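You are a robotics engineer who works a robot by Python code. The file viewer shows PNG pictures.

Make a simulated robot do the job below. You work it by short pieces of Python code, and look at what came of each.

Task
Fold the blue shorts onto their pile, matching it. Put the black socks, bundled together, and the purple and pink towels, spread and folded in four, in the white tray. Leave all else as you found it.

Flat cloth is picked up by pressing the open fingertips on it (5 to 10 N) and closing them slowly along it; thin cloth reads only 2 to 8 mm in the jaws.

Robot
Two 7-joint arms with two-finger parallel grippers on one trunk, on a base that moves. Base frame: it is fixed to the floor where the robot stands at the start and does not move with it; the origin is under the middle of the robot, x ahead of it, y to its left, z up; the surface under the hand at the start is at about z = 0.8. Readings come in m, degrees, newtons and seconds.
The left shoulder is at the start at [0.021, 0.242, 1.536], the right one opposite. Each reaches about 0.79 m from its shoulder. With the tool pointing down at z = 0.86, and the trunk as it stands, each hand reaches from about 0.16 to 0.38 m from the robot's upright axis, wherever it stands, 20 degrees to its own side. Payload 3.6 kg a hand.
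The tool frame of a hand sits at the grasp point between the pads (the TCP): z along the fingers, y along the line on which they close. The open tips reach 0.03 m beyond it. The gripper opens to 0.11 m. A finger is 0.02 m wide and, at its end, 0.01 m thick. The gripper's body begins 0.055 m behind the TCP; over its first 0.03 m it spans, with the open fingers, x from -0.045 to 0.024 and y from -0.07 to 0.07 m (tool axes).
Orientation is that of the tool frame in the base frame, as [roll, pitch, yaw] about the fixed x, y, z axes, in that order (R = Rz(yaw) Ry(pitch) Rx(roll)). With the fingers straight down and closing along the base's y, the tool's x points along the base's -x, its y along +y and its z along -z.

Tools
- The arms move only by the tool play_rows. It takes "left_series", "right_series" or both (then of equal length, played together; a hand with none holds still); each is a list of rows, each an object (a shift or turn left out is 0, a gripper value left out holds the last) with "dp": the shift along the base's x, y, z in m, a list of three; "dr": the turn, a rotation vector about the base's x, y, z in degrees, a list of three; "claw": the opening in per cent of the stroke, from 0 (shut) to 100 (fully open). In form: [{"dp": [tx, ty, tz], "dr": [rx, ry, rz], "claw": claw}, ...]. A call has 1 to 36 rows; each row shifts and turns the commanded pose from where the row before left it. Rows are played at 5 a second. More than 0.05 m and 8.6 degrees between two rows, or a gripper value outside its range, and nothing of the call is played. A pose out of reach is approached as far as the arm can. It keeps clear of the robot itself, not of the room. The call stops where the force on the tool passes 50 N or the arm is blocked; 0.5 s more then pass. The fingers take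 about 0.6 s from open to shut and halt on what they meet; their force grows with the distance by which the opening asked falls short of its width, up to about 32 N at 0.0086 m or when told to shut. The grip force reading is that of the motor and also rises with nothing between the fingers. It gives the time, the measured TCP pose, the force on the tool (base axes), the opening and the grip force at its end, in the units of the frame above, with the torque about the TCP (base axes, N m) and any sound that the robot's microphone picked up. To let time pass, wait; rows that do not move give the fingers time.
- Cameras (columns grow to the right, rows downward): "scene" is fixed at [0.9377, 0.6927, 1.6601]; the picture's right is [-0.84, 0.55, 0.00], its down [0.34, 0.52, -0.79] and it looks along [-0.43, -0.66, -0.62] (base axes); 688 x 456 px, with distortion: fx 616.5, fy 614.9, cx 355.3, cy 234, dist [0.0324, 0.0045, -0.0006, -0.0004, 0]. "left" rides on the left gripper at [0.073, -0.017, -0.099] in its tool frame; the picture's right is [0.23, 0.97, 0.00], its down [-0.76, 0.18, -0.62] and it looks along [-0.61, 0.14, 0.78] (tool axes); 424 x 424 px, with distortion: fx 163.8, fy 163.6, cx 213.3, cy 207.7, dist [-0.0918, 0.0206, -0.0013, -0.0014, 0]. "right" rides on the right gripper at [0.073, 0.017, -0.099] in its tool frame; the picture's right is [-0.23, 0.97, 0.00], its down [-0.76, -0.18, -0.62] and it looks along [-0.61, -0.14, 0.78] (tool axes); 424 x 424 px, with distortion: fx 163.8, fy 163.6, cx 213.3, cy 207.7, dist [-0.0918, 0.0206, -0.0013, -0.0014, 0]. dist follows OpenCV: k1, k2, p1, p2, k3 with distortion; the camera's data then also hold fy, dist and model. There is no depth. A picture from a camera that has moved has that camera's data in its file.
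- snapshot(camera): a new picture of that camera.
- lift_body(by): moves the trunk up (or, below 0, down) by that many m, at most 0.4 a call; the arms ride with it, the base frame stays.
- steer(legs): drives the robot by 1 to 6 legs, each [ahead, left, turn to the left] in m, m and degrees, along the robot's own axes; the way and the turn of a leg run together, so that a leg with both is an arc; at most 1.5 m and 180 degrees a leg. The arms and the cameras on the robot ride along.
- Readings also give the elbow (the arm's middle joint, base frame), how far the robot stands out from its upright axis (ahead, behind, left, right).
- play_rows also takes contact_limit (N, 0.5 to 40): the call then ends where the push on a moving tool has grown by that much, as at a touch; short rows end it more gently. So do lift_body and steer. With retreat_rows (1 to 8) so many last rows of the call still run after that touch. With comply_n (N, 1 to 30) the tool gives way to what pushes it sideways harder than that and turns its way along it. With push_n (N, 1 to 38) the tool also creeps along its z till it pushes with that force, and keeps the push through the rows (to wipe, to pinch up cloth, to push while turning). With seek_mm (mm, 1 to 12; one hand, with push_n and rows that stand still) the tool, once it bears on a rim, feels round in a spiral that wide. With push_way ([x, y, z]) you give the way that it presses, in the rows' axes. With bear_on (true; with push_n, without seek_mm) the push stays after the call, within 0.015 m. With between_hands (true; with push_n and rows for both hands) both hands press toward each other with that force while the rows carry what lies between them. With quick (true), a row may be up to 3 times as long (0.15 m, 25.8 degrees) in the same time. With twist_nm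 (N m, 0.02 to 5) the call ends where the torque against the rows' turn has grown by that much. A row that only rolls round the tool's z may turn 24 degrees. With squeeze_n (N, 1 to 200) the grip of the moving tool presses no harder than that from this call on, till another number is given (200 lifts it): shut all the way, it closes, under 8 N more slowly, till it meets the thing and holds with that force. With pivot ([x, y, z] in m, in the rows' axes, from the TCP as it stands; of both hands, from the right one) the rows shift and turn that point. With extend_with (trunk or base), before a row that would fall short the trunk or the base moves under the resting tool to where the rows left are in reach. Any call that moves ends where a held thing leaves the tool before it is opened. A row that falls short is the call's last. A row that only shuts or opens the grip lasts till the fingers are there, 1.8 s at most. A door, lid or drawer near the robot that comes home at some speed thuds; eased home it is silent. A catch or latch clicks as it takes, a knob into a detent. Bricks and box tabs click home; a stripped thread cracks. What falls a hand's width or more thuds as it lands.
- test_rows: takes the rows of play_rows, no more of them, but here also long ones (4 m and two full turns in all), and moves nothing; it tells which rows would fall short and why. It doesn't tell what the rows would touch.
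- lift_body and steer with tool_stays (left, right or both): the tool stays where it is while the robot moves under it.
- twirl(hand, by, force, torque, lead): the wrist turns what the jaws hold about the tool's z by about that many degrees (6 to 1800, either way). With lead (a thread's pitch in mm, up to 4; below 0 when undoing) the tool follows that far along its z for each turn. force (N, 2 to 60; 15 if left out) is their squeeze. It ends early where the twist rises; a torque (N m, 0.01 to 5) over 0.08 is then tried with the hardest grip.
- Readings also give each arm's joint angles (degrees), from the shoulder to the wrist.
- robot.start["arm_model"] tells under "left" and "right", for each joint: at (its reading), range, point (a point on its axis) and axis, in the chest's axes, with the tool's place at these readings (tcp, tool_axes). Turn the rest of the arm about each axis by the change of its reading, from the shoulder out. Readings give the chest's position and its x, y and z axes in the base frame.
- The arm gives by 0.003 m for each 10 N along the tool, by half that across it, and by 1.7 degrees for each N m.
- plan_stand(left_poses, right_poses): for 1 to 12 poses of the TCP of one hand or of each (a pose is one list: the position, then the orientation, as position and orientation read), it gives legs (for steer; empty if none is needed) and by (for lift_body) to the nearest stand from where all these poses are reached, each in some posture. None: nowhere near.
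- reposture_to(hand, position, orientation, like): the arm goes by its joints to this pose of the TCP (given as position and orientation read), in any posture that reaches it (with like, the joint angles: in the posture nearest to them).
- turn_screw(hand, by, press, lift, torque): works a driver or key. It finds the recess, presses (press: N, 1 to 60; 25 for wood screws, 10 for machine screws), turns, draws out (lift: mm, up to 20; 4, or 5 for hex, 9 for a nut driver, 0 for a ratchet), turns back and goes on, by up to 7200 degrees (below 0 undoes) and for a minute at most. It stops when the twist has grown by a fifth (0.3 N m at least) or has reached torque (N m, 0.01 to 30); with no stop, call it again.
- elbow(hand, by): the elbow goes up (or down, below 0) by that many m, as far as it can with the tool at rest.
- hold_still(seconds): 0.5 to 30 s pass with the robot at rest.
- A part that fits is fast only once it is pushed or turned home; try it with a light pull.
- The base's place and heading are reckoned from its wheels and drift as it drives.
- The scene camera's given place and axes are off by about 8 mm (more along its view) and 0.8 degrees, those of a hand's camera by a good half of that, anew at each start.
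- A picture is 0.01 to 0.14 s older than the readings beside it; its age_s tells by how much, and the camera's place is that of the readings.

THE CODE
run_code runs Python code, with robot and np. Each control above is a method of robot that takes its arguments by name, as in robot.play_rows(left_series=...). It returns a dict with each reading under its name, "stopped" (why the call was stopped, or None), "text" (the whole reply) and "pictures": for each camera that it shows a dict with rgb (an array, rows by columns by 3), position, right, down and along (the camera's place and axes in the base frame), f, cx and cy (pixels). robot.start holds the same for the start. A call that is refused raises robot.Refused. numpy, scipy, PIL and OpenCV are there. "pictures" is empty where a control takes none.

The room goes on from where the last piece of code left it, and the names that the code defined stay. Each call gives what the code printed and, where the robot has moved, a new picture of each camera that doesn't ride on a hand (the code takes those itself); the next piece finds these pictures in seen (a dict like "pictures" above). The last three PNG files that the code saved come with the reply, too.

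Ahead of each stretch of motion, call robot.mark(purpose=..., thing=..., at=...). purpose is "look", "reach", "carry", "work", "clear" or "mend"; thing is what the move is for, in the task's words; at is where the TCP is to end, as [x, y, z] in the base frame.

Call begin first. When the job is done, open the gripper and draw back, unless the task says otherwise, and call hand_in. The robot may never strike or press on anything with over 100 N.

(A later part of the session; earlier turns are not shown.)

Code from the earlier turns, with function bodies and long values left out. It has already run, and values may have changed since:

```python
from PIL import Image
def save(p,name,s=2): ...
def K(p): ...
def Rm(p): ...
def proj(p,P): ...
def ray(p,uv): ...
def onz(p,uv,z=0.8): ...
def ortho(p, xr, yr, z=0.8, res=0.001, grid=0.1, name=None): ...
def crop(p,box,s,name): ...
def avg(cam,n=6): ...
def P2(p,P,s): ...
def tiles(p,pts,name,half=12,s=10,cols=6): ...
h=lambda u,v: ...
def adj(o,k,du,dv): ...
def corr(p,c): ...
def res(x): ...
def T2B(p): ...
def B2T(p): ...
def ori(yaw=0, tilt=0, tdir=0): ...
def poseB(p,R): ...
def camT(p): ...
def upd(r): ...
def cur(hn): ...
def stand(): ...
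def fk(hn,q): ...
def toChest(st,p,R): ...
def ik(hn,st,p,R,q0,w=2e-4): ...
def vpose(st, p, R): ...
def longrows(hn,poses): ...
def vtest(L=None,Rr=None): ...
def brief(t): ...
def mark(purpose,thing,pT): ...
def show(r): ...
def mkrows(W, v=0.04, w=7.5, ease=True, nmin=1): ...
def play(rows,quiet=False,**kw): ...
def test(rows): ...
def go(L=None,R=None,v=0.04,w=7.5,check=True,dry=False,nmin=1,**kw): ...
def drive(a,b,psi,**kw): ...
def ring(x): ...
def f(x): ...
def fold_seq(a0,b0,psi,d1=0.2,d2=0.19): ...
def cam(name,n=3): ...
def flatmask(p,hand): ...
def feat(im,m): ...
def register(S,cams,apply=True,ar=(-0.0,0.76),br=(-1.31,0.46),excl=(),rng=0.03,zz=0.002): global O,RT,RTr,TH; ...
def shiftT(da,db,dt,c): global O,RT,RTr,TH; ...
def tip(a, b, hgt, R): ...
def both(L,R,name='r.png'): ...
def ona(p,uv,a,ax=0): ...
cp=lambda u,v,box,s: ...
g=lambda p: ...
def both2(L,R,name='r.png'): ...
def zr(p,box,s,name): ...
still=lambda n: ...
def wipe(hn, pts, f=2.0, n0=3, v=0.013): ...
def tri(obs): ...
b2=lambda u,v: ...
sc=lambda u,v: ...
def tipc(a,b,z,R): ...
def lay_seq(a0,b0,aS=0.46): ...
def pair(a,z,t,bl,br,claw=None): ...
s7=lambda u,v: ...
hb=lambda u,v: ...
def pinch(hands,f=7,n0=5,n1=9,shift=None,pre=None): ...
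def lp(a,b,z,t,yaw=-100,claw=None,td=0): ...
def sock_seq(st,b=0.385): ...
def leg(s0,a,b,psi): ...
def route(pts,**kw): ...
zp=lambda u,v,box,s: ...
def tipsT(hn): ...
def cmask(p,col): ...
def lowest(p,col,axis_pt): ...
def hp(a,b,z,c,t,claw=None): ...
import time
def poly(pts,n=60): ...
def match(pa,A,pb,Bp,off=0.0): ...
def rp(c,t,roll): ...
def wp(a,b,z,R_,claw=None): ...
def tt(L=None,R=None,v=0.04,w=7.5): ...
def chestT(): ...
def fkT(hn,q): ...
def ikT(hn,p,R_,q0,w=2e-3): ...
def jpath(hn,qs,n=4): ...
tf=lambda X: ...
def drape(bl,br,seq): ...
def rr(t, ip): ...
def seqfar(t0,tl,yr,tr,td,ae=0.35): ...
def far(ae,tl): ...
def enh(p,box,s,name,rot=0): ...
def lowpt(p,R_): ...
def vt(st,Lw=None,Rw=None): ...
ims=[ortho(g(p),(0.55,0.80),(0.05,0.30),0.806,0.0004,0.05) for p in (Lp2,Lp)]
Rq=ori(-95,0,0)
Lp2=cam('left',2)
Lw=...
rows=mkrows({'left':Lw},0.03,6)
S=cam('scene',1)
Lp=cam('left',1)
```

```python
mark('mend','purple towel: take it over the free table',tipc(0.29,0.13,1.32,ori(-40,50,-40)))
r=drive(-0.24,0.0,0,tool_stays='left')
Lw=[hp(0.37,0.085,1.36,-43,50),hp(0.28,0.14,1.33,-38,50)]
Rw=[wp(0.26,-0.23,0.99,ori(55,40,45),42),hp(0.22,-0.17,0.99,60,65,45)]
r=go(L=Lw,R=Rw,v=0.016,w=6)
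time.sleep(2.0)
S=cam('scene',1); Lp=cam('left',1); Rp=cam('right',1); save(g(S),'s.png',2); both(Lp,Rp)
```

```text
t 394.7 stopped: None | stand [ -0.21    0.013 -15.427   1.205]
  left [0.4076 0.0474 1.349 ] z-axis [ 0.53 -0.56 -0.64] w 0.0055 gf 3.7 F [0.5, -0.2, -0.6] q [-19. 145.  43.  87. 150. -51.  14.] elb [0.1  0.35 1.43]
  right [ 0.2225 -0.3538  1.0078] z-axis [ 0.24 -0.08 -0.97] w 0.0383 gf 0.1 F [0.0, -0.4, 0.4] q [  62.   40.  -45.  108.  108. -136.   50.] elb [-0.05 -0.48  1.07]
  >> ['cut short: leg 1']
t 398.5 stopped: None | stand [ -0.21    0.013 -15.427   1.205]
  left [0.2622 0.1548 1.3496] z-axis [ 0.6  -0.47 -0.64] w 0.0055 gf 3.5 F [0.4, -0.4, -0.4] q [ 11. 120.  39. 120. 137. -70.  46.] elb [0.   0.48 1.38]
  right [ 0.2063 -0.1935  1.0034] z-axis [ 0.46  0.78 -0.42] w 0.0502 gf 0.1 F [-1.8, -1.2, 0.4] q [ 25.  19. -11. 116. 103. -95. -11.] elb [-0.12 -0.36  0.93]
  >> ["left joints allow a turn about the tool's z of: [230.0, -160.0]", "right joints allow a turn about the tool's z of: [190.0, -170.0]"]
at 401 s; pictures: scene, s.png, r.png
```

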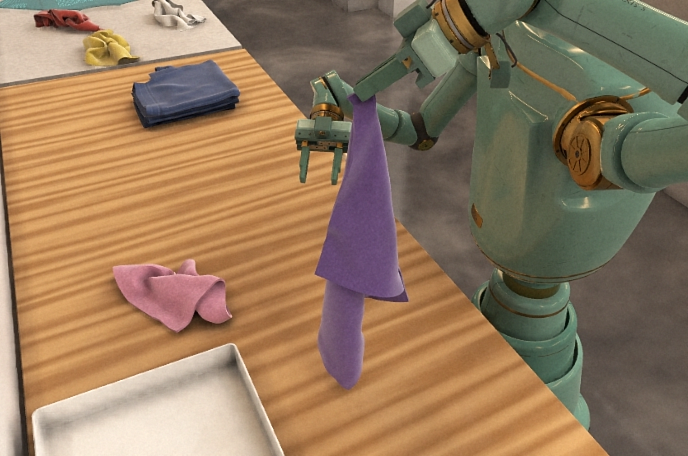

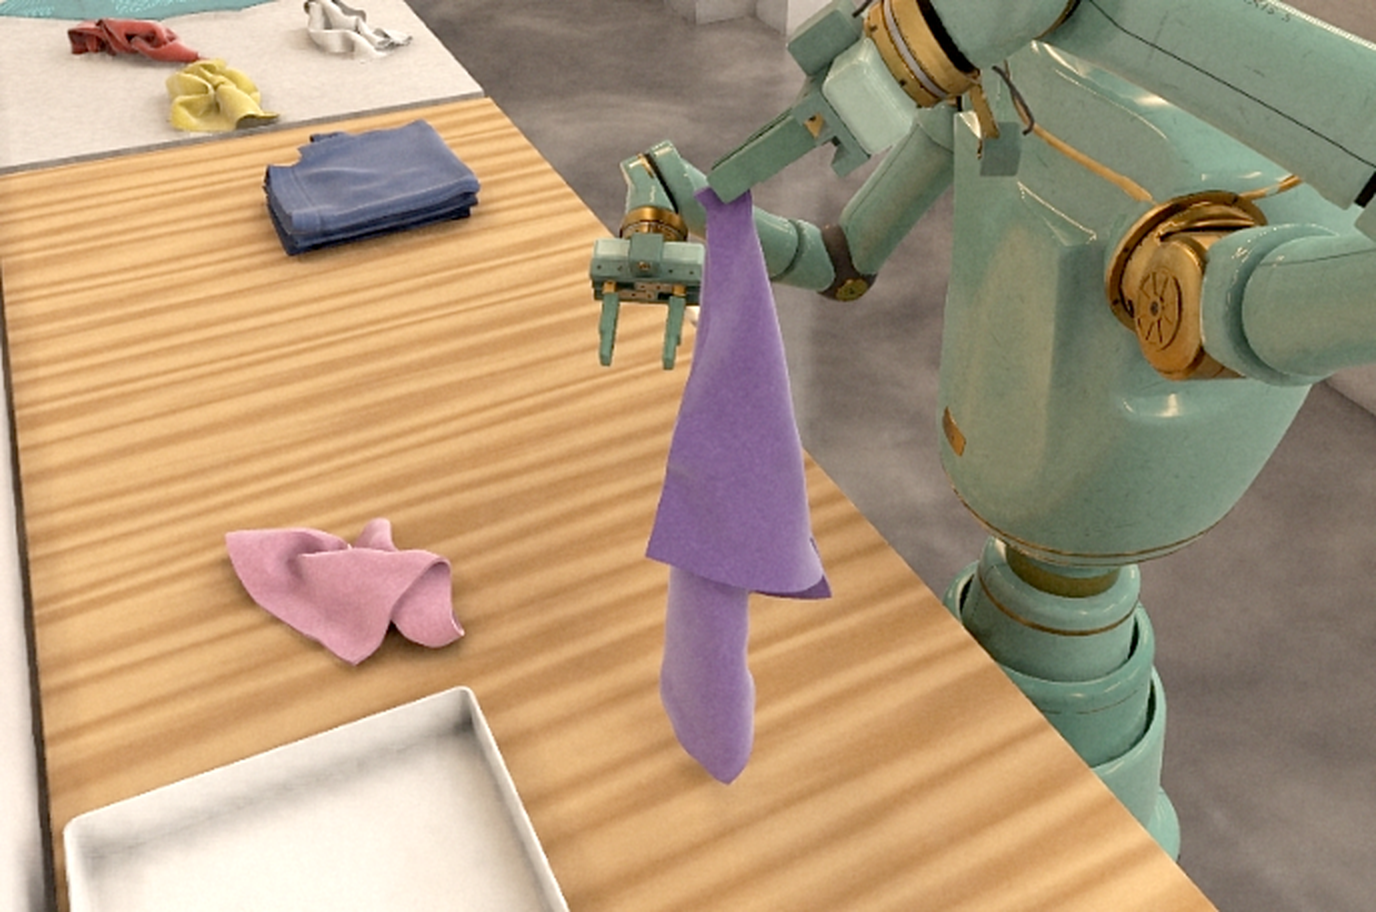

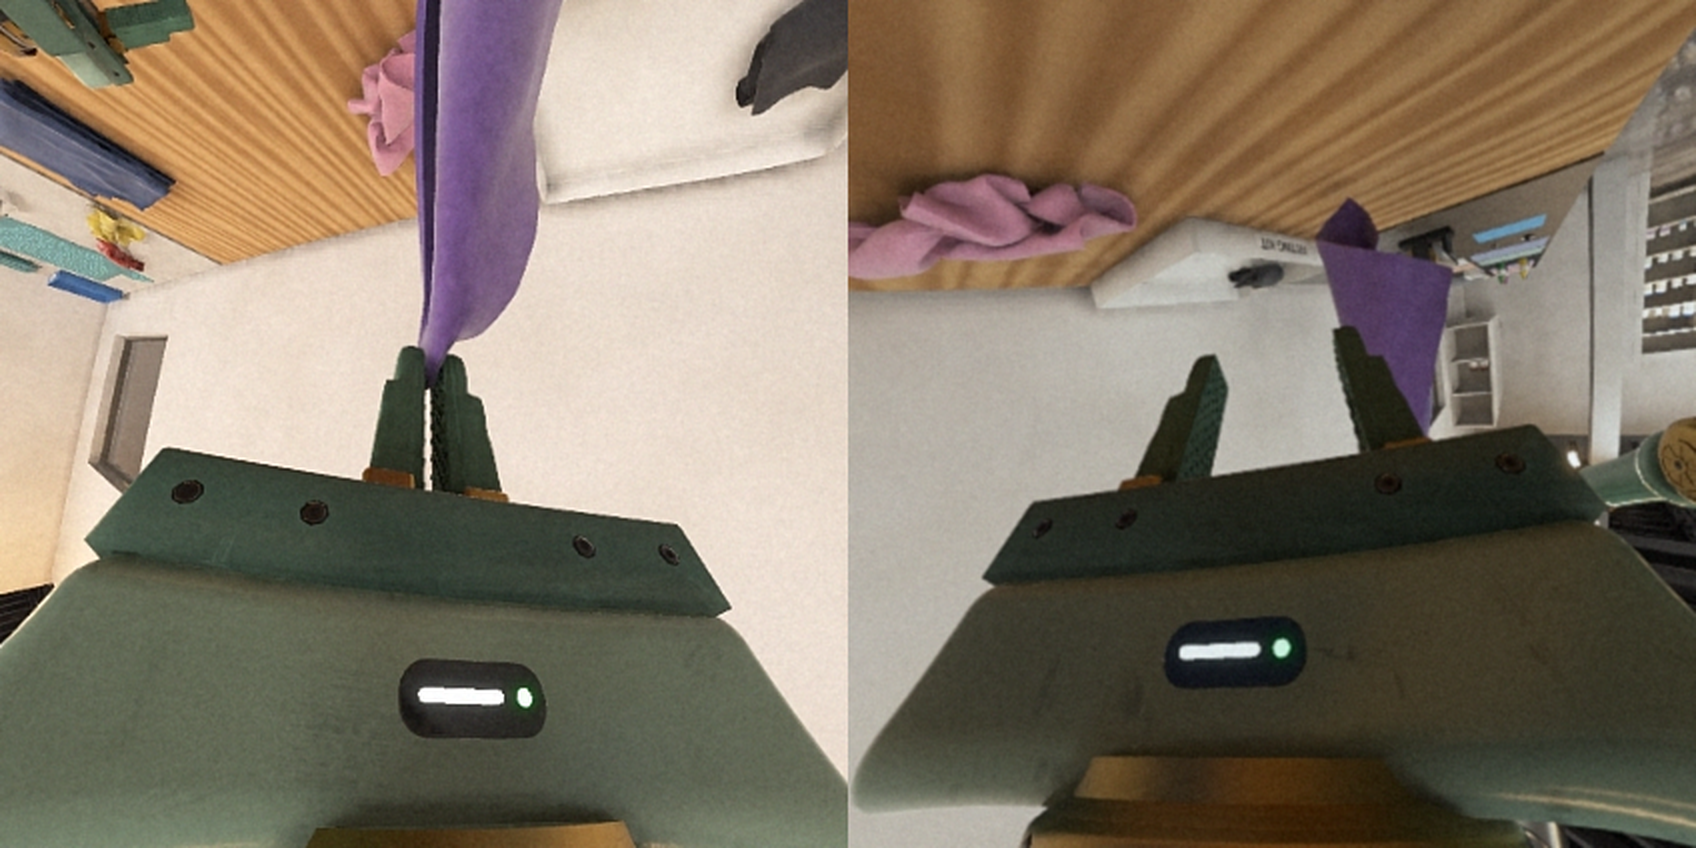

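```python
for k in range(3):
    S=cam('scene',1); Rp=cam('right',1); time.sleep(0.3)
sb=(300,200,440,400); rb=(215,85,325,230)
crop(g(S),sb,5,'s.png'); zr(Rp,rb,7,'r.png')
tl=np.mean(tipsT('left'),0)
for us,ur in (((830,598),(1451-848,268)),((730,783),(1350-848,198))):
    X,e=tri([(S,h(*us)),(Rp,h(*ur))]); print(X,e,np.linalg.norm(X-tl))
print([proj(S,t)*2 for t in tipsT('right')],'seen (606,358),(669,362)')
```

```text
[0.1836 0.1651 0.9435] [0.0048, 0.0048] 0.39944060208967963
[0.2989 0.2028 0.8121] [0.0102, 0.0102] 0.5222034240730435
[array([[591.5916, 358.0066]]), array([[652.815 , 360.8383]])] seen (606,358),(669,362)
at 405 s; pictures: s.png, r.png
```

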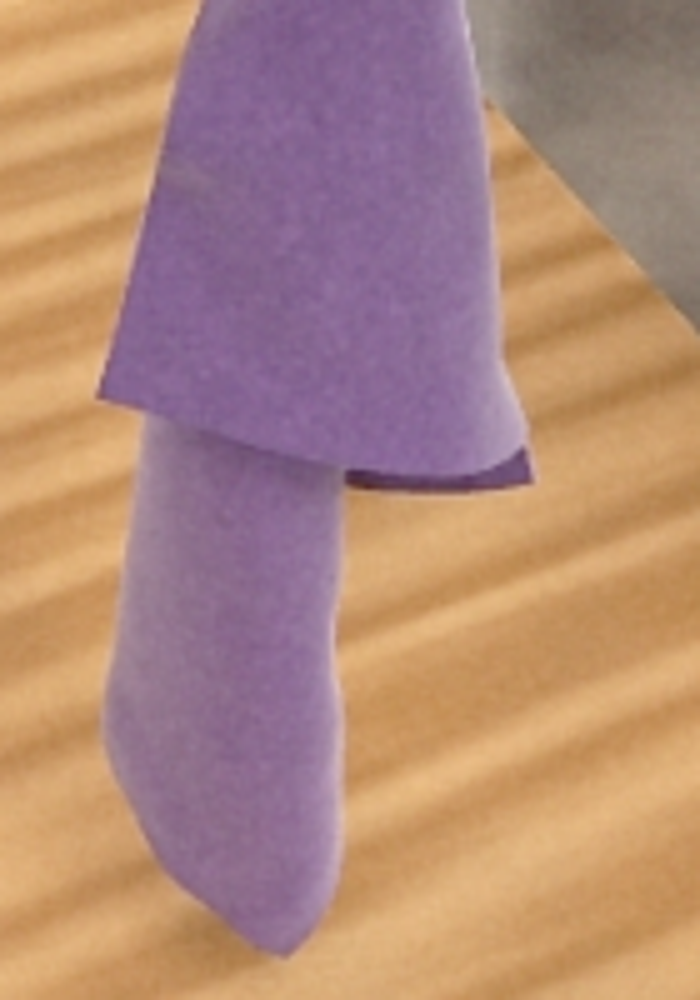

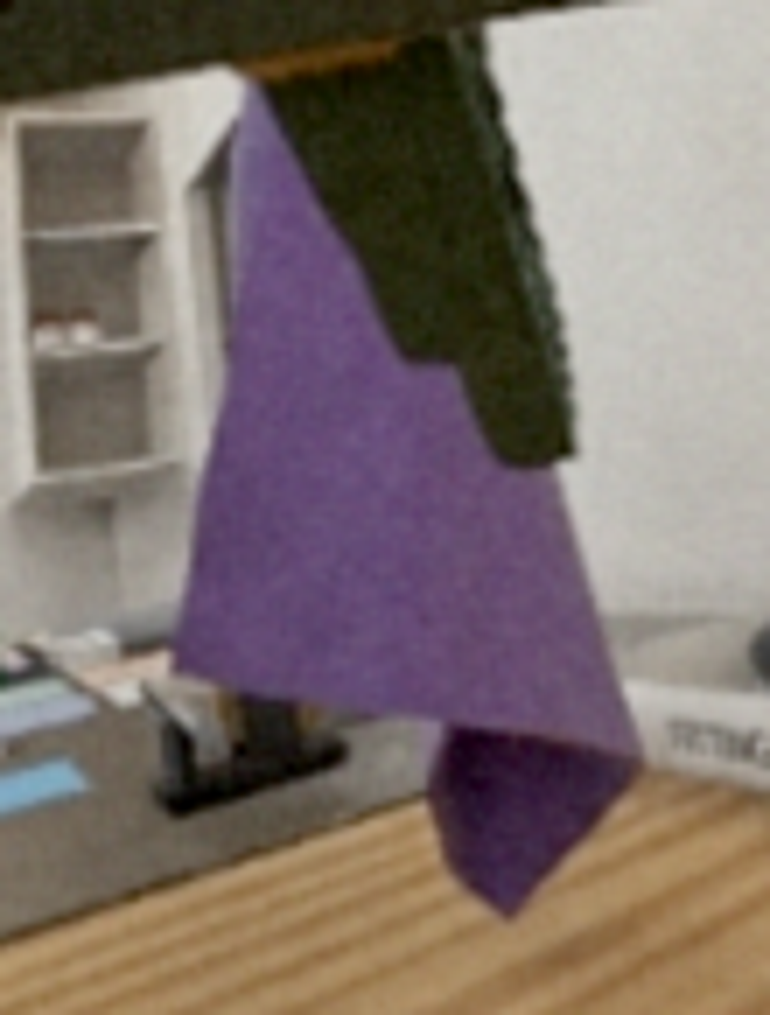

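```python
shiftT(-0.012,0.003,0,(0.2,0.0))
mark('mend','purple towel: turn its second corner to the right hand',tipc(0.29,0.17,1.33,ori(37,50,37)))
r=drive(-0.25,0.0,0)
Lw=[hp(0.29,0.175,1.325,37,52)]; Rw=[hp(0.165,-0.04,0.965,48,75,45)]
print(brief(tt(L=Lw,R=Rw)))
r=go(L=Lw,R=Rw,v=0.012,w=4.5)
time.sleep(2.3)
S=cam('scene',1); Lp=cam('left',1); Rp=cam('right',1); save(g(S),'s.png',2); both(Lp,Rp)
```

```text
t 406.4 stopped: None | stand [-0.245  0.004 -0.527  1.205]
  left [0.1704 0.2599 1.35  ] z-axis [ 0.7  -0.3  -0.64] w 0.0055 gf 3.7 F [0.7, -0.2, -0.1] q [ 11. 120.  39. 120. 137. -70.  46.] elb [-0.16  0.5   1.38]
  right [ 0.2067 -0.0903  1.0035] z-axis [ 0.24  0.88 -0.42] w 0.0502 gf 0.0 F [-1.3, -1.5, 0.4] q [ 25.  19. -11. 117. 103. -95. -11.] elb [-0.07 -0.34  0.93]
l row 8, 9, 10 (1 is at the shoulder) 0.008/3.0
Traceback (most recent call last):
  File "code138", line 7, in <module>
    r=go(L=Lw,R=Rw,v=0.012,w=4.5)
  File "code15", line 57, in go
    if 'every row' not in t: raise Exception('not played: '+t)
                             ^^^^^^^^^^^^^^^^^^^^^^^^^^^^^^^^^
Exception: not played: left hand would fall short: row 12, 13, 14, 15 (row 12: joint 2 at its end (1 is at the shoulder); short by 0.007 m and 3.0 degrees; another posture of the arm reaches the last pose; with extend_with the robot looks for a place from which the rows are in reach)
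at 407 s; pictures: scene
```

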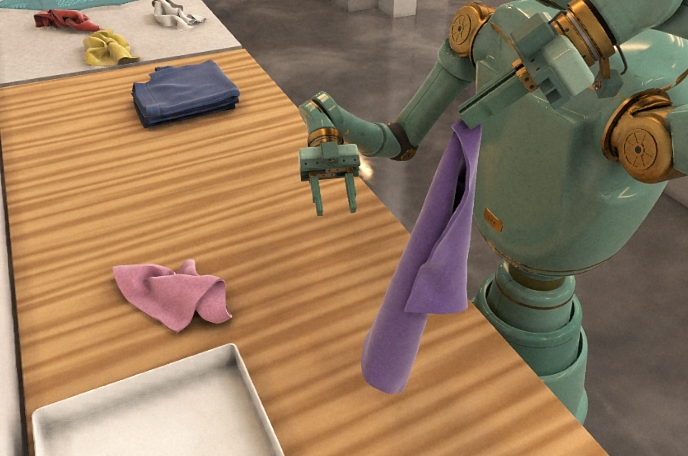

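```python
for yw,t,td,p in ((45,48,0,(0.29,0.175,1.32)),(45,48,15,(0.29,0.2,1.32)),(50,45,-10,(0.29,0.19,1.32)),(40,50,25,(0.30,0.22,1.31))):
    print(yw,t,td,tt(L=[wp(*p,ori(yw,t,td))],v=0.012,w=4.5)[:150])
S=cam('scene',1); Rp=cam('right',1); save(g(S),'s.png',2); save(g(Rp),'r.png',2)
```

```text
45 48 0 every row is in reach
45 48 15 every row is in reach
50 45 -10 every row is in reach
40 50 25 every row is in reach
at 410 s; pictures: scene, s.png, r.png
```

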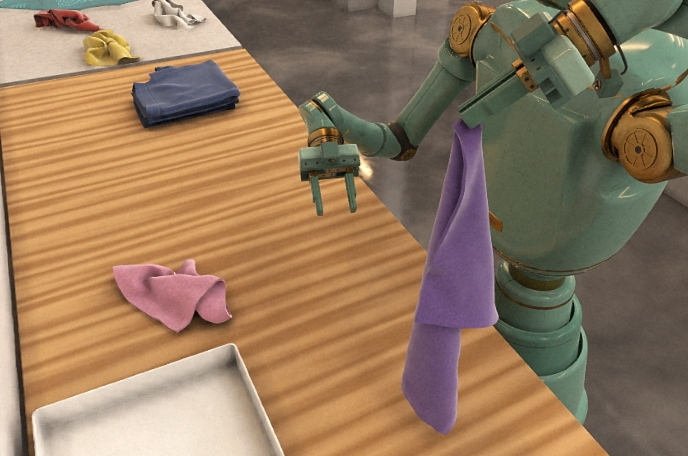

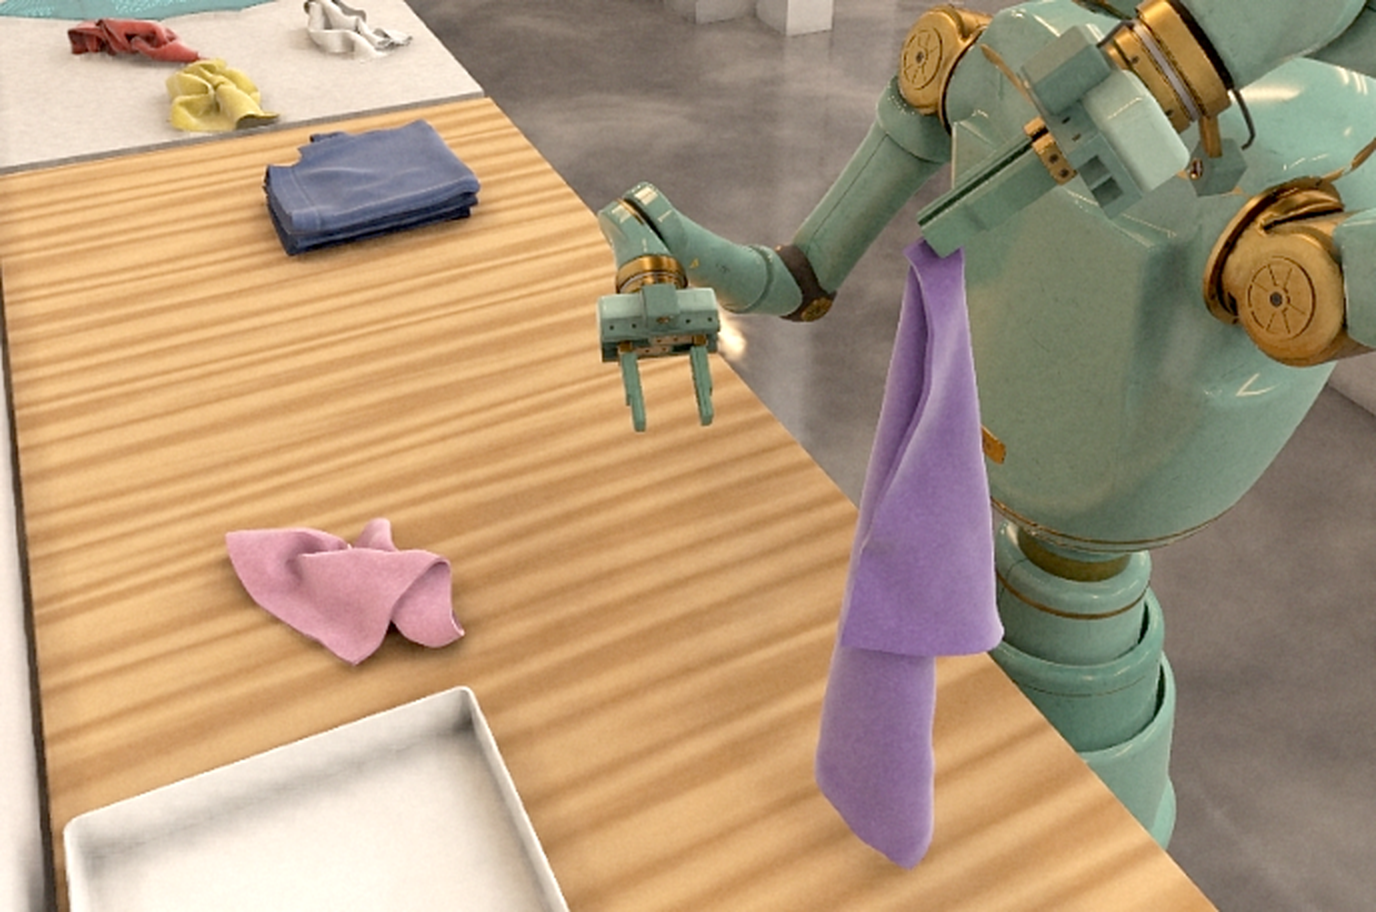

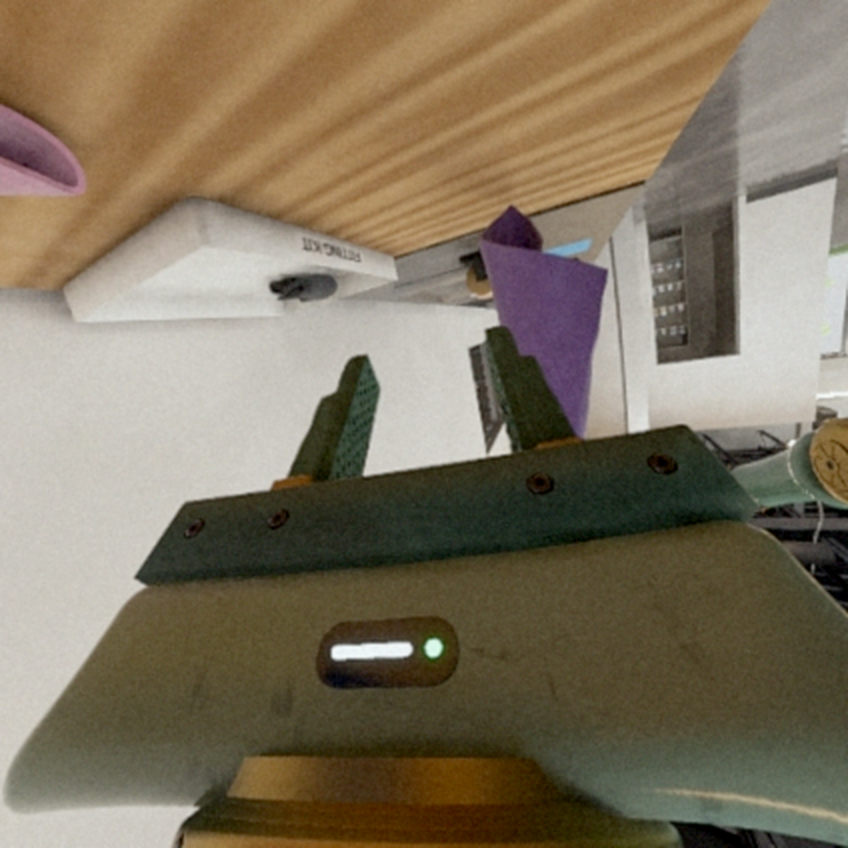

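```python
Lw=[wp(0.29,0.19,1.318,ori(45,48,18))]; Rw=[hp(0.165,-0.03,0.965,48,75,45)]
r=go(L=Lw,R=Rw,v=0.012,w=4.5)
time.sleep(2.3)
S=cam('scene',1); Lp=cam('left',1); Rp=cam('right',1); save(g(S),'s.png',2); save(g(Rp),'r.png',2)
```

```text
t 415.6 stopped: None | stand [-0.245  0.004 -0.527  1.205]
  left [0.2694 0.1826 1.3376] z-axis [ 0.71  0.23 -0.67] w 0.0055 gf 3.5 F [0.5, -0.2, -0.1] q [ -30.  147.   74.  102.  122. -109.  143.] elb [-0.    0.39  1.42]
  right [ 0.146  -0.0515  0.973 ] z-axis [ 0.65  0.72 -0.26] w 0.0502 gf 0.1 F [-1.6, -1.4, 1.1] q [ -7.  -2. -12. 136.  60. -72. -19.] elb [-0.23 -0.22  0.89]
  >> ["left joints allow a turn about the tool's z of: [330.0, -30.0]", "right joints allow a turn about the tool's z of: [0.0, -320.0]"]
at 418 s; pictures: scene, s.png, r.png
```

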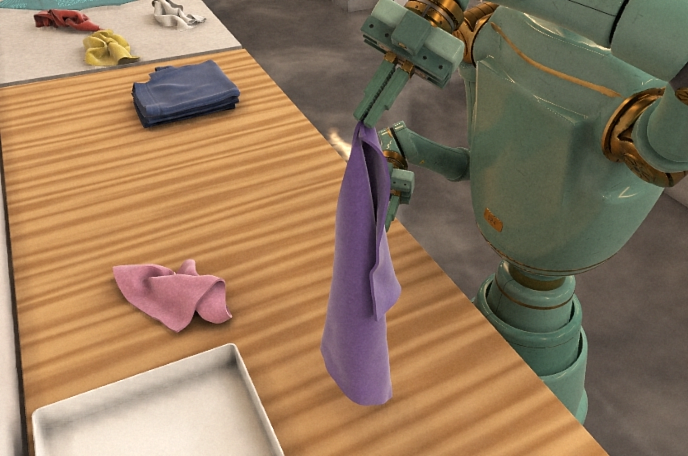

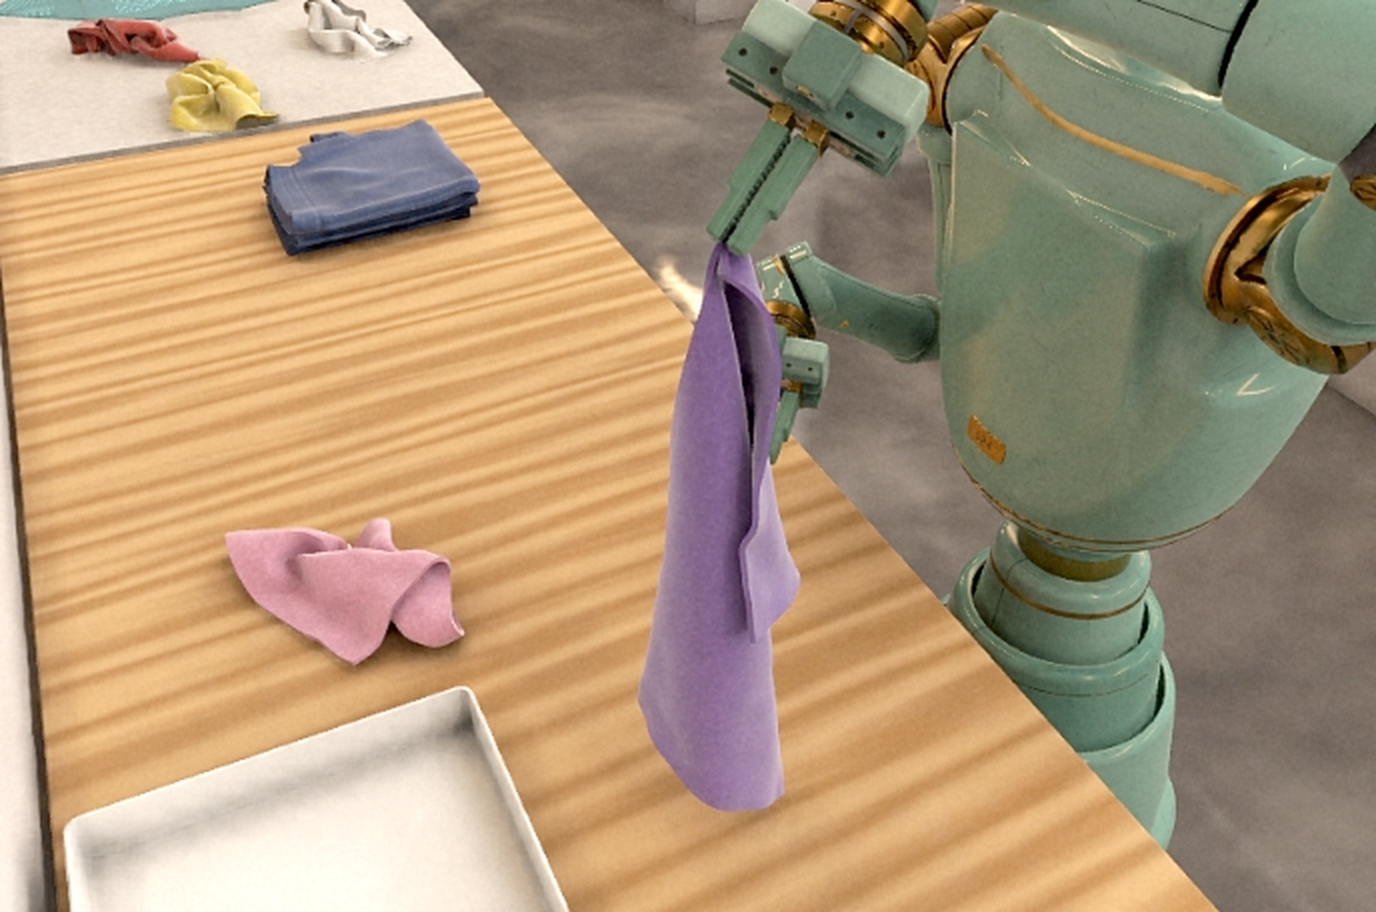

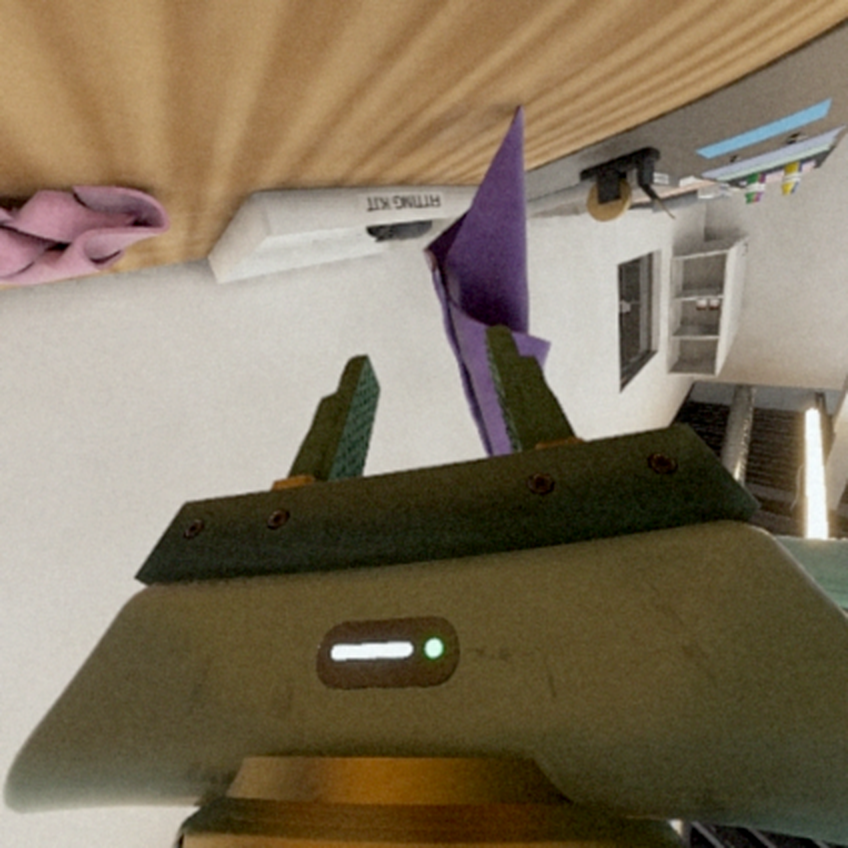

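```python
time.sleep(1.0)
R1=cam('right',4); Lp=cam('left',2); rb=(190,40,300,240); zr(R1,rb,5.5,'r.png'); save(g(Lp),'l.png',2)
d=ray(R1,[h(428,250)])[0]; print(R1['position'],[(R1['position']+d*s).round(3) for s in (0.22,0.25,0.28,0.31)])
```

```text
[ 0.0571 -0.1256  0.9308] [array([0.212, 0.03 , 0.916]), array([0.233, 0.052, 0.914]), array([0.254, 0.073, 0.912]), array([0.275, 0.094, 0.91 ])]
at 418 s; pictures: r.png, l.png
```

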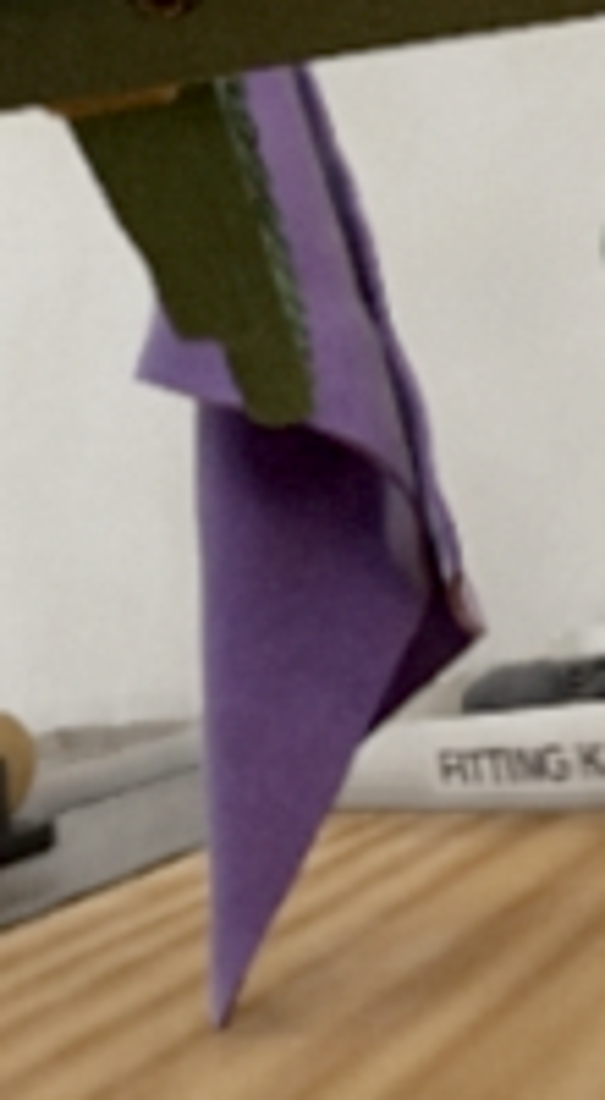

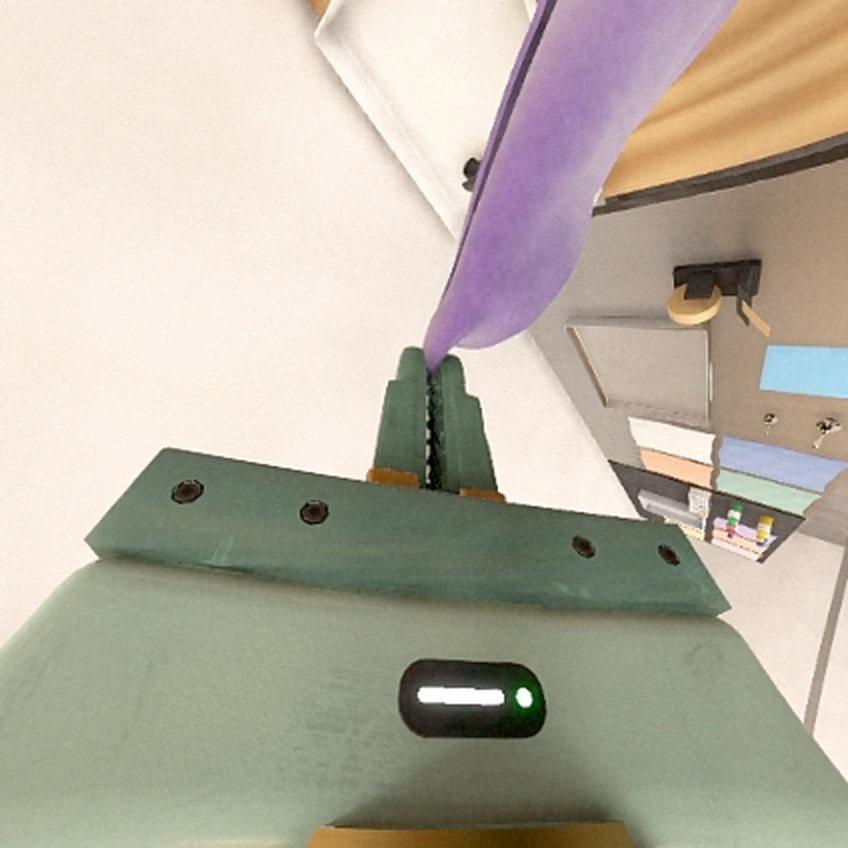

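```python
u1=zp(455,578,rb,5.5); d=ray(R1,[u1])[0]; tl=np.mean(tipsT('left'),0); print([((R1['position']+d*s).round(3),round(np.linalg.norm(R1['position']+d*s-tl),3)) for s in (0.25,0.28,0.31)])
Bc=R1['position']+d*0.28; R_=ori(47,77,47); z=R_.apply([0,0,1]); x=R_.apply([1,0,0])
tp=Bc-0.019*x+0.025*z
mark('reach','second corner of the purple towel',tp-0.03*z)
r=go(R=[(tp-0.03*z-0.08*z,R_,36)],v=0.03)
R2=cam('right',4); rb2=(160,70,280,240); zr(R2,rb2,6,'r.png'); S=cam('scene',1); crop(g(S),(290,180,450,420),4,'s.png')
```

```text
[(array([0.232, 0.053, 0.927]), np.float64(0.418)), (array([0.253, 0.074, 0.927]), np.float64(0.409)), (array([0.274, 0.096, 0.926]), np.float64(0.403))]
t 419.3 stopped: None | stand [-0.245  0.004 -0.527  1.205]
  left [0.2697 0.1827 1.3369] z-axis [ 0.71  0.23 -0.67] w 0.0038 gf 31.8 F [0.6, -0.2, -0.3] q [ -30.  147.   74.  102.  122. -108.  143.] elb [-0.    0.39  1.42]
  right [0.1992 0.0172 0.9645] z-axis [ 0.66  0.71 -0.23] w 0.0412 gf 0.1 F [-1.4, -1.7, 1.3] q [  4.  -3. -24. 122.  46. -58. -15.] elb [-0.17 -0.21  0.89]
  >> ["right joints allow a turn about the tool's z of: [0.0, -330.0]"]
at 420 s; pictures: scene, r.png, s.png
```

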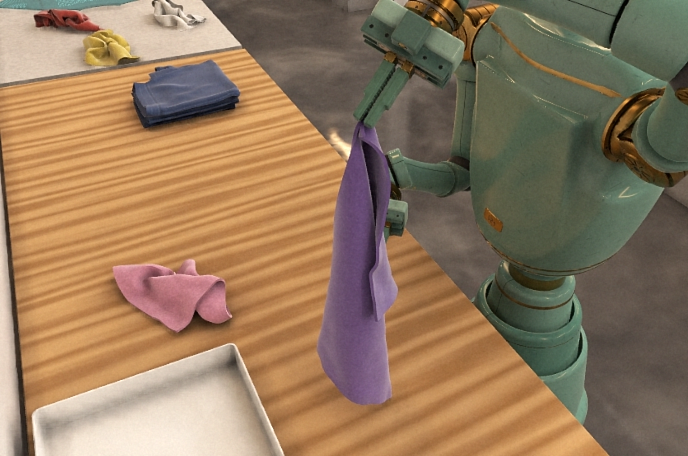

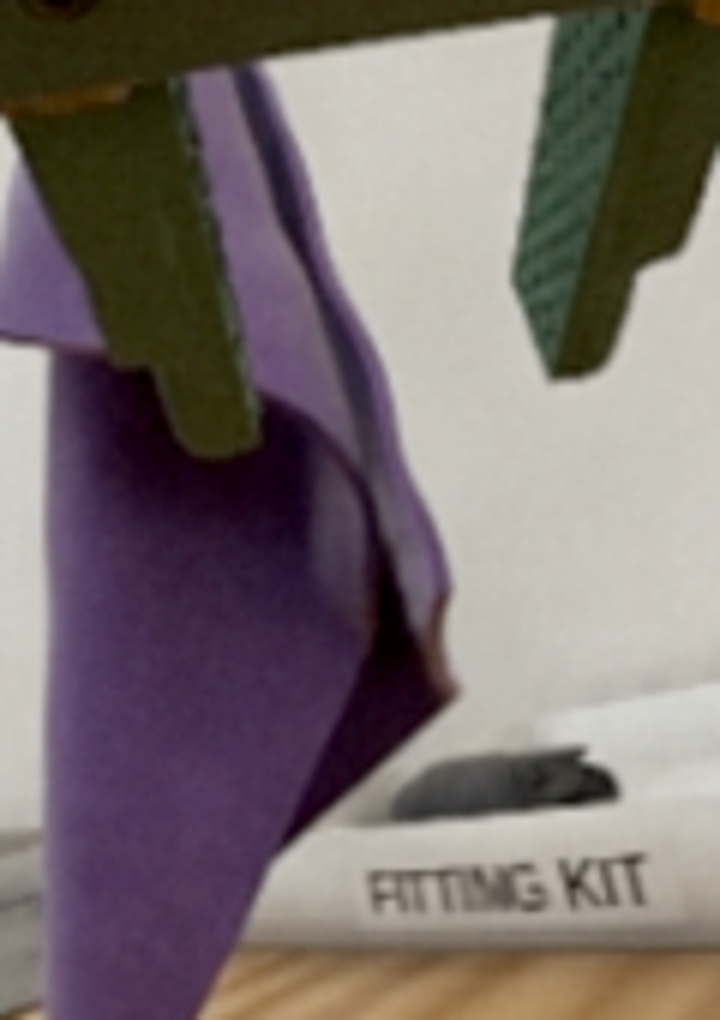

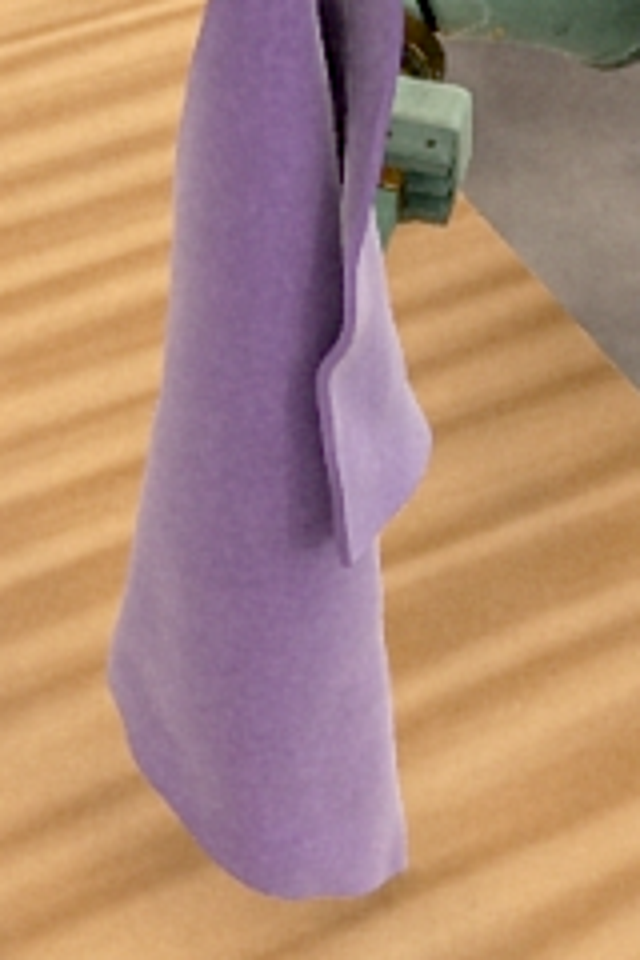

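```python
u2=zp(443,595,rb2,6); p0,R0=cur('right'); tf=lambda X:R0.inv().apply(X-p0).round(4)
X,e=tri([(R1,u1),(R2,u2)]); print('motion',X,e,tf(X),np.degrees(np.arccos(ray(R1,[u1])[0]@ray(R2,[u2])[0])))
sb=(290,180,450,420)
Fd,e=tri([(S,cp(109,680,sb,4)),(R2,zp(459,690,rb2,6))]); print('fold',Fd,e,tf(Fd))
print('tip',tri([(S,cp(405,868,sb,4)),(R1,zp(220,1028,rb,5.5))]))
d=ray(R2,[u2])[0]
for s in (0.17,0.19,0.21,0.23,0.25):
    X=R2['position']+d*s; print(s,X.round(3),tf(X),'from left tips',round(np.linalg.norm(X-tl),3),'to fold',round(np.linalg.norm(X-Fd),3),proj(S,X).round())
```

```text
motion [0.2312 0.0509 0.9259] [0.0016, 0.0016] [ 0.027  -0.0003  0.054 ] 5.66607053957279
fold [0.3545 0.16   0.9027] [0.0014, 0.0014] [ 0.0126 -0.0159  0.2189]
tip (array([0.2477, 0.2264, 0.7981]), [0.0019, 0.0019])
0.17 [0.239 0.056 0.925] [ 0.0259 -0.0021  0.0634] from left tips 0.418 to fold 0.157 [[353. 278.]]
0.19 [0.254 0.07  0.926] [ 0.0207 -0.0043  0.0826] from left tips 0.411 to fold 0.137 [[348. 285.]]
0.21 [0.269 0.083 0.926] [ 0.0155 -0.0065  0.1018] from left tips 0.406 to fold 0.118 [[344. 292.]]
0.23 [0.284 0.096 0.927] [ 0.0102 -0.0087  0.1209] from left tips 0.402 to fold 0.098 [[339. 299.]]
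0.25 [0.3   0.109 0.928] [ 0.005  -0.0109  0.1401] from left tips 0.398 to fold 0.079 [[334. 307.]]
at 420 s; pictures: none, as the robot has not moved
```

```python
r=go(R=[(p0+R0.apply([-0.002,-0.004,0.05]),R0,34)],v=0.025)
R3=cam('right',5); zr(R3,rb2,6,'r.png')
```

```text
t 421.5 stopped: None | stand [-0.245  0.004 -0.527  1.204]
  left [0.2698 0.1828 1.3369] z-axis [ 0.71  0.23 -0.67] w 0.0038 gf 32.4 F [0.5, 0.0, -0.3] q [ -30.  147.   74.  102.  122. -108.  143.] elb [-0.    0.39  1.42]
  right [0.2354 0.0499 0.9554] z-axis [ 0.66  0.71 -0.22] w 0.0383 gf 0.1 F [-1.5, -1.7, 1.1] q [ 12.  -4. -27. 111.  42. -52. -14.] elb [-0.13 -0.2   0.89]
  >> ["right joints allow a turn about the tool's z of: [0.0, -340.0]"]
at 422 s; pictures: scene, r.png
```

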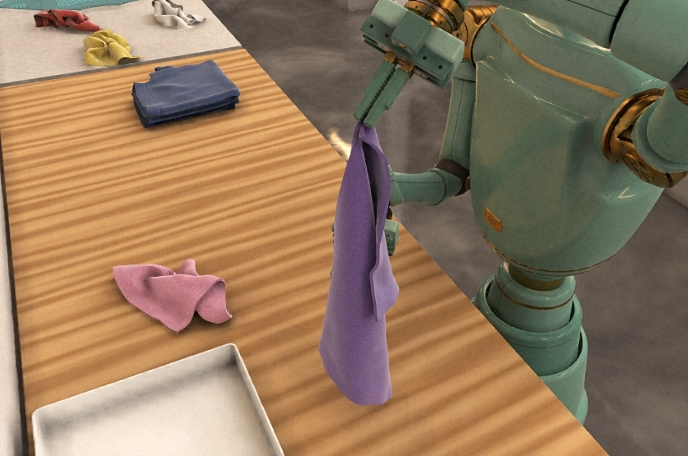

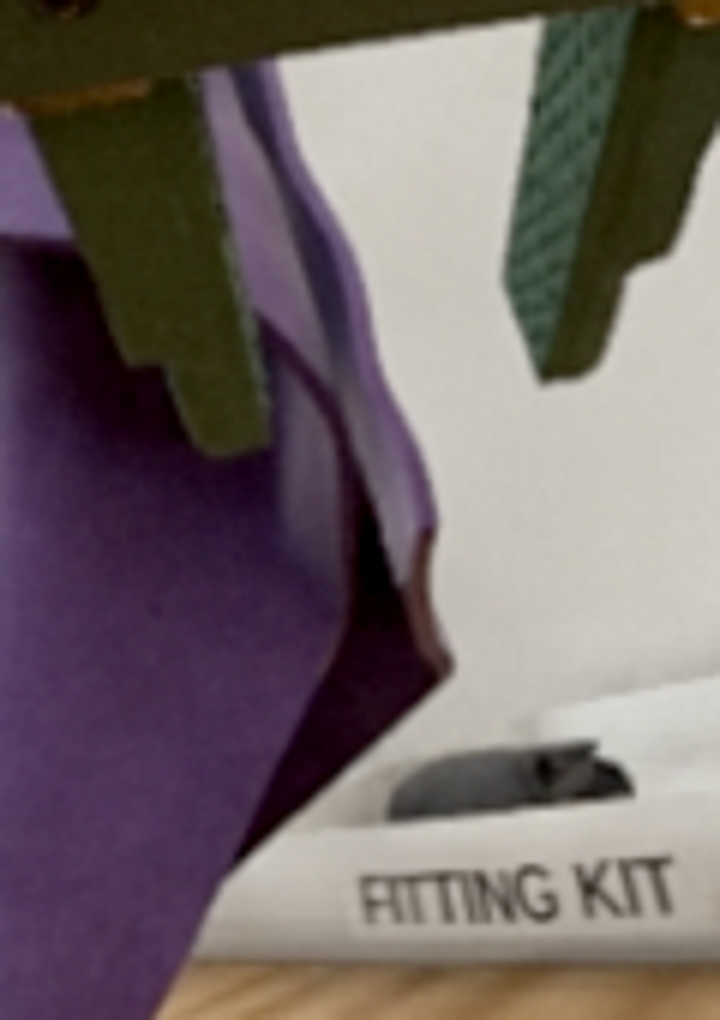

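```python
u3=zp(428,528,rb2,6); p0,R0=cur('right'); tf=lambda X:R0.inv().apply(X-p0).round(4)
X,e=tri([(R2,u2),(R3,u3)]); print('motion',X,e,tf(X),np.linalg.norm(X-tl))
X2,e=tri([(R2,zp(459,690,rb2,6)),(R3,zp(454,670,rb2,6))]); print('fold',X2,e)
X2,e=tri([(R2,zp(365,490,rb2,6)),(R3,zp(340,415,rb2,6))]); print('inner edge',X2,e,tf(X2))
```

```text
motion [0.2799 0.0924 0.927 ] [0.0005, 0.0005] [ 0.014  -0.0036  0.0663] 0.4026184468341131
fold [0.4191 0.2151 0.8992] [0.0005, 0.0005]
inner edge [0.2962 0.1236 0.9572] [0.0002, 0.0002] [-0.023   0.0057  0.0925]
at 422 s; pictures: none, as the robot has not moved
```

```python
pt=p0+R0.apply([-0.003,-0.004,0.057])
mark('reach','second corner of the purple towel',pt)
rows=mkrows({'right':[(pt,R0,28)]},0.02); rows['right_series']+=[{'dp':[0,0,0.0003],'claw':16},{'claw':0}]
r=play(rows)
R3=cam('right',2); zr(R3,rb2,6,'r.png')
Lw=[wp(0.22,0.25,1.24,ori(25,38,10)),wp(0.10,0.29,1.13,ori(0,20,0))]; Rw=[hp(0.21,-0.01,1.03,62,45),wp(0.10,-0.105,1.125,ori(90,10,0))]
print(tt(L=Lw,R=Rw,v=0.025,w=6))
```

```text
t 423.4 stopped: None | stand [-0.245  0.004 -0.527  1.205]
  left [0.2698 0.1828 1.3369] z-axis [ 0.71  0.23 -0.67] w 0.0038 gf 31.9 F [0.5, -0.1, -0.5] q [ -30.  147.   74.  102.  122. -108.  143.] elb [-0.    0.39  1.42]
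  right [0.277  0.0881 0.9459] z-axis [ 0.66  0.71 -0.22] w 0.0029 gf 32.5 F [-1.5, -1.8, 1.5] q [ 20.  -7. -30.  97.  39. -45. -14.] elb [-0.09 -0.19  0.91]
  >> ["right joints allow a turn about the tool's z of: [0.0, -340.0]"]
every row is in reach
at 424 s; pictures: scene, r.png
```

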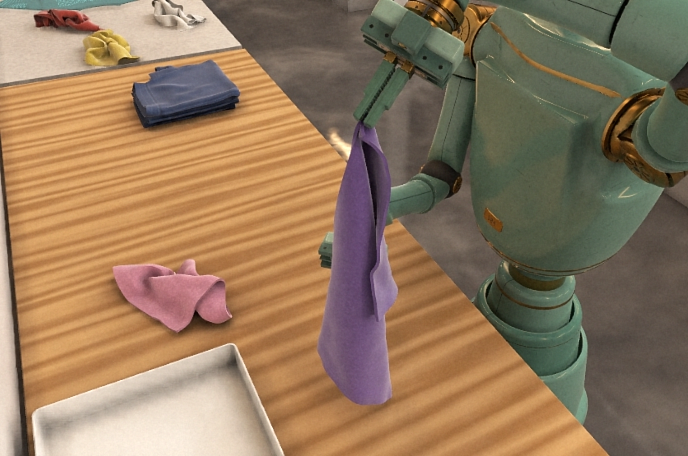

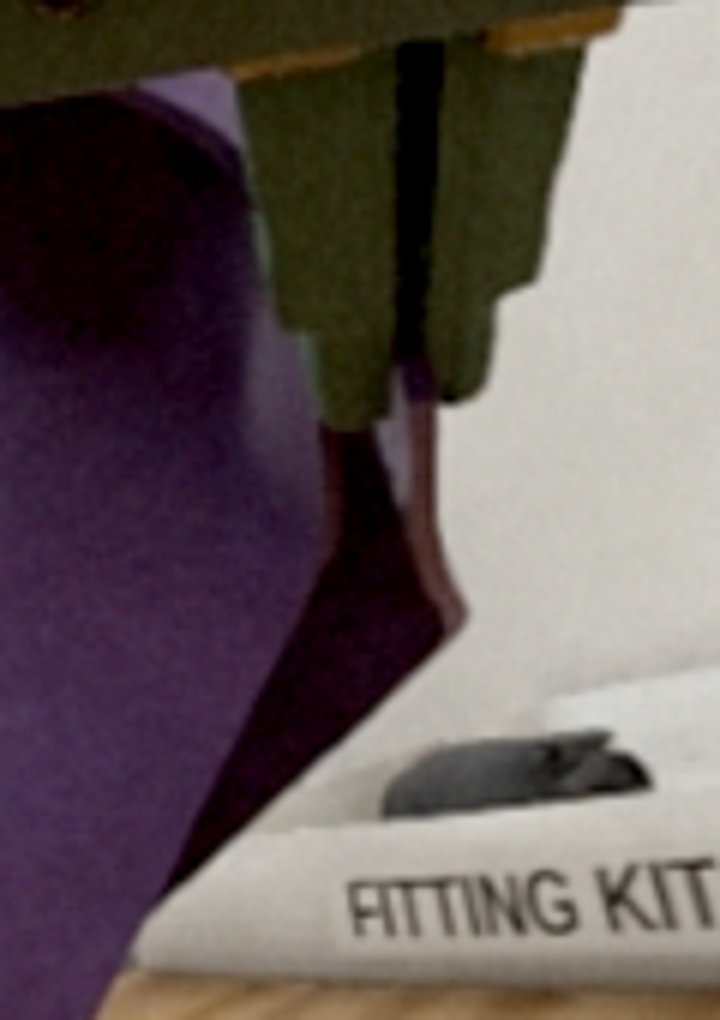

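```python
Lw=[wp(0.22,0.25,1.24,ori(25,38,10)),wp(0.085,0.285,1.13,ori(0,15,0))]; Rw=[hp(0.21,-0.01,1.04,62,45),wp(0.085,-0.105,1.125,ori(90,8,0))]
mark('work','purple towel: spread it',Lw[-1][0])
r=go(L=Lw,R=Rw,v=0.022,w=5.5)
time.sleep(1.0)
S=cam('scene',1); Lp=cam('left',1); Rp=cam('right',1); save(g(S),'s.png',2); both(Lp,Rp)
```

```text
t 428.1 stopped: None | stand [-0.245  0.004 -0.527  1.205]
  left [0.0769 0.2842 1.1595] z-axis [ 0.26 -0.   -0.97] w 0.0038 gf 32.2 F [0.1, -2.7, 0.1] q [ -34.  105.   75.  142.  147. -115.  105.] elb [-0.1   0.54  1.28]
  right [ 0.0804 -0.105   1.1548] z-axis [ 0.14  0.   -0.99] w 0.0029 gf 32.5 F [0.1, 2.0, -0.1] q [ 109.   32.  -70.  130.  154. -131.   58.] elb [ 0.09 -0.38  1.27]
  >> ["left joints allow a turn about the tool's z of: [280.0, -70.0]", "right joints allow a turn about the tool's z of: [170.0, -240.0]"]
at 430 s; pictures: scene, s.png, r.png
```

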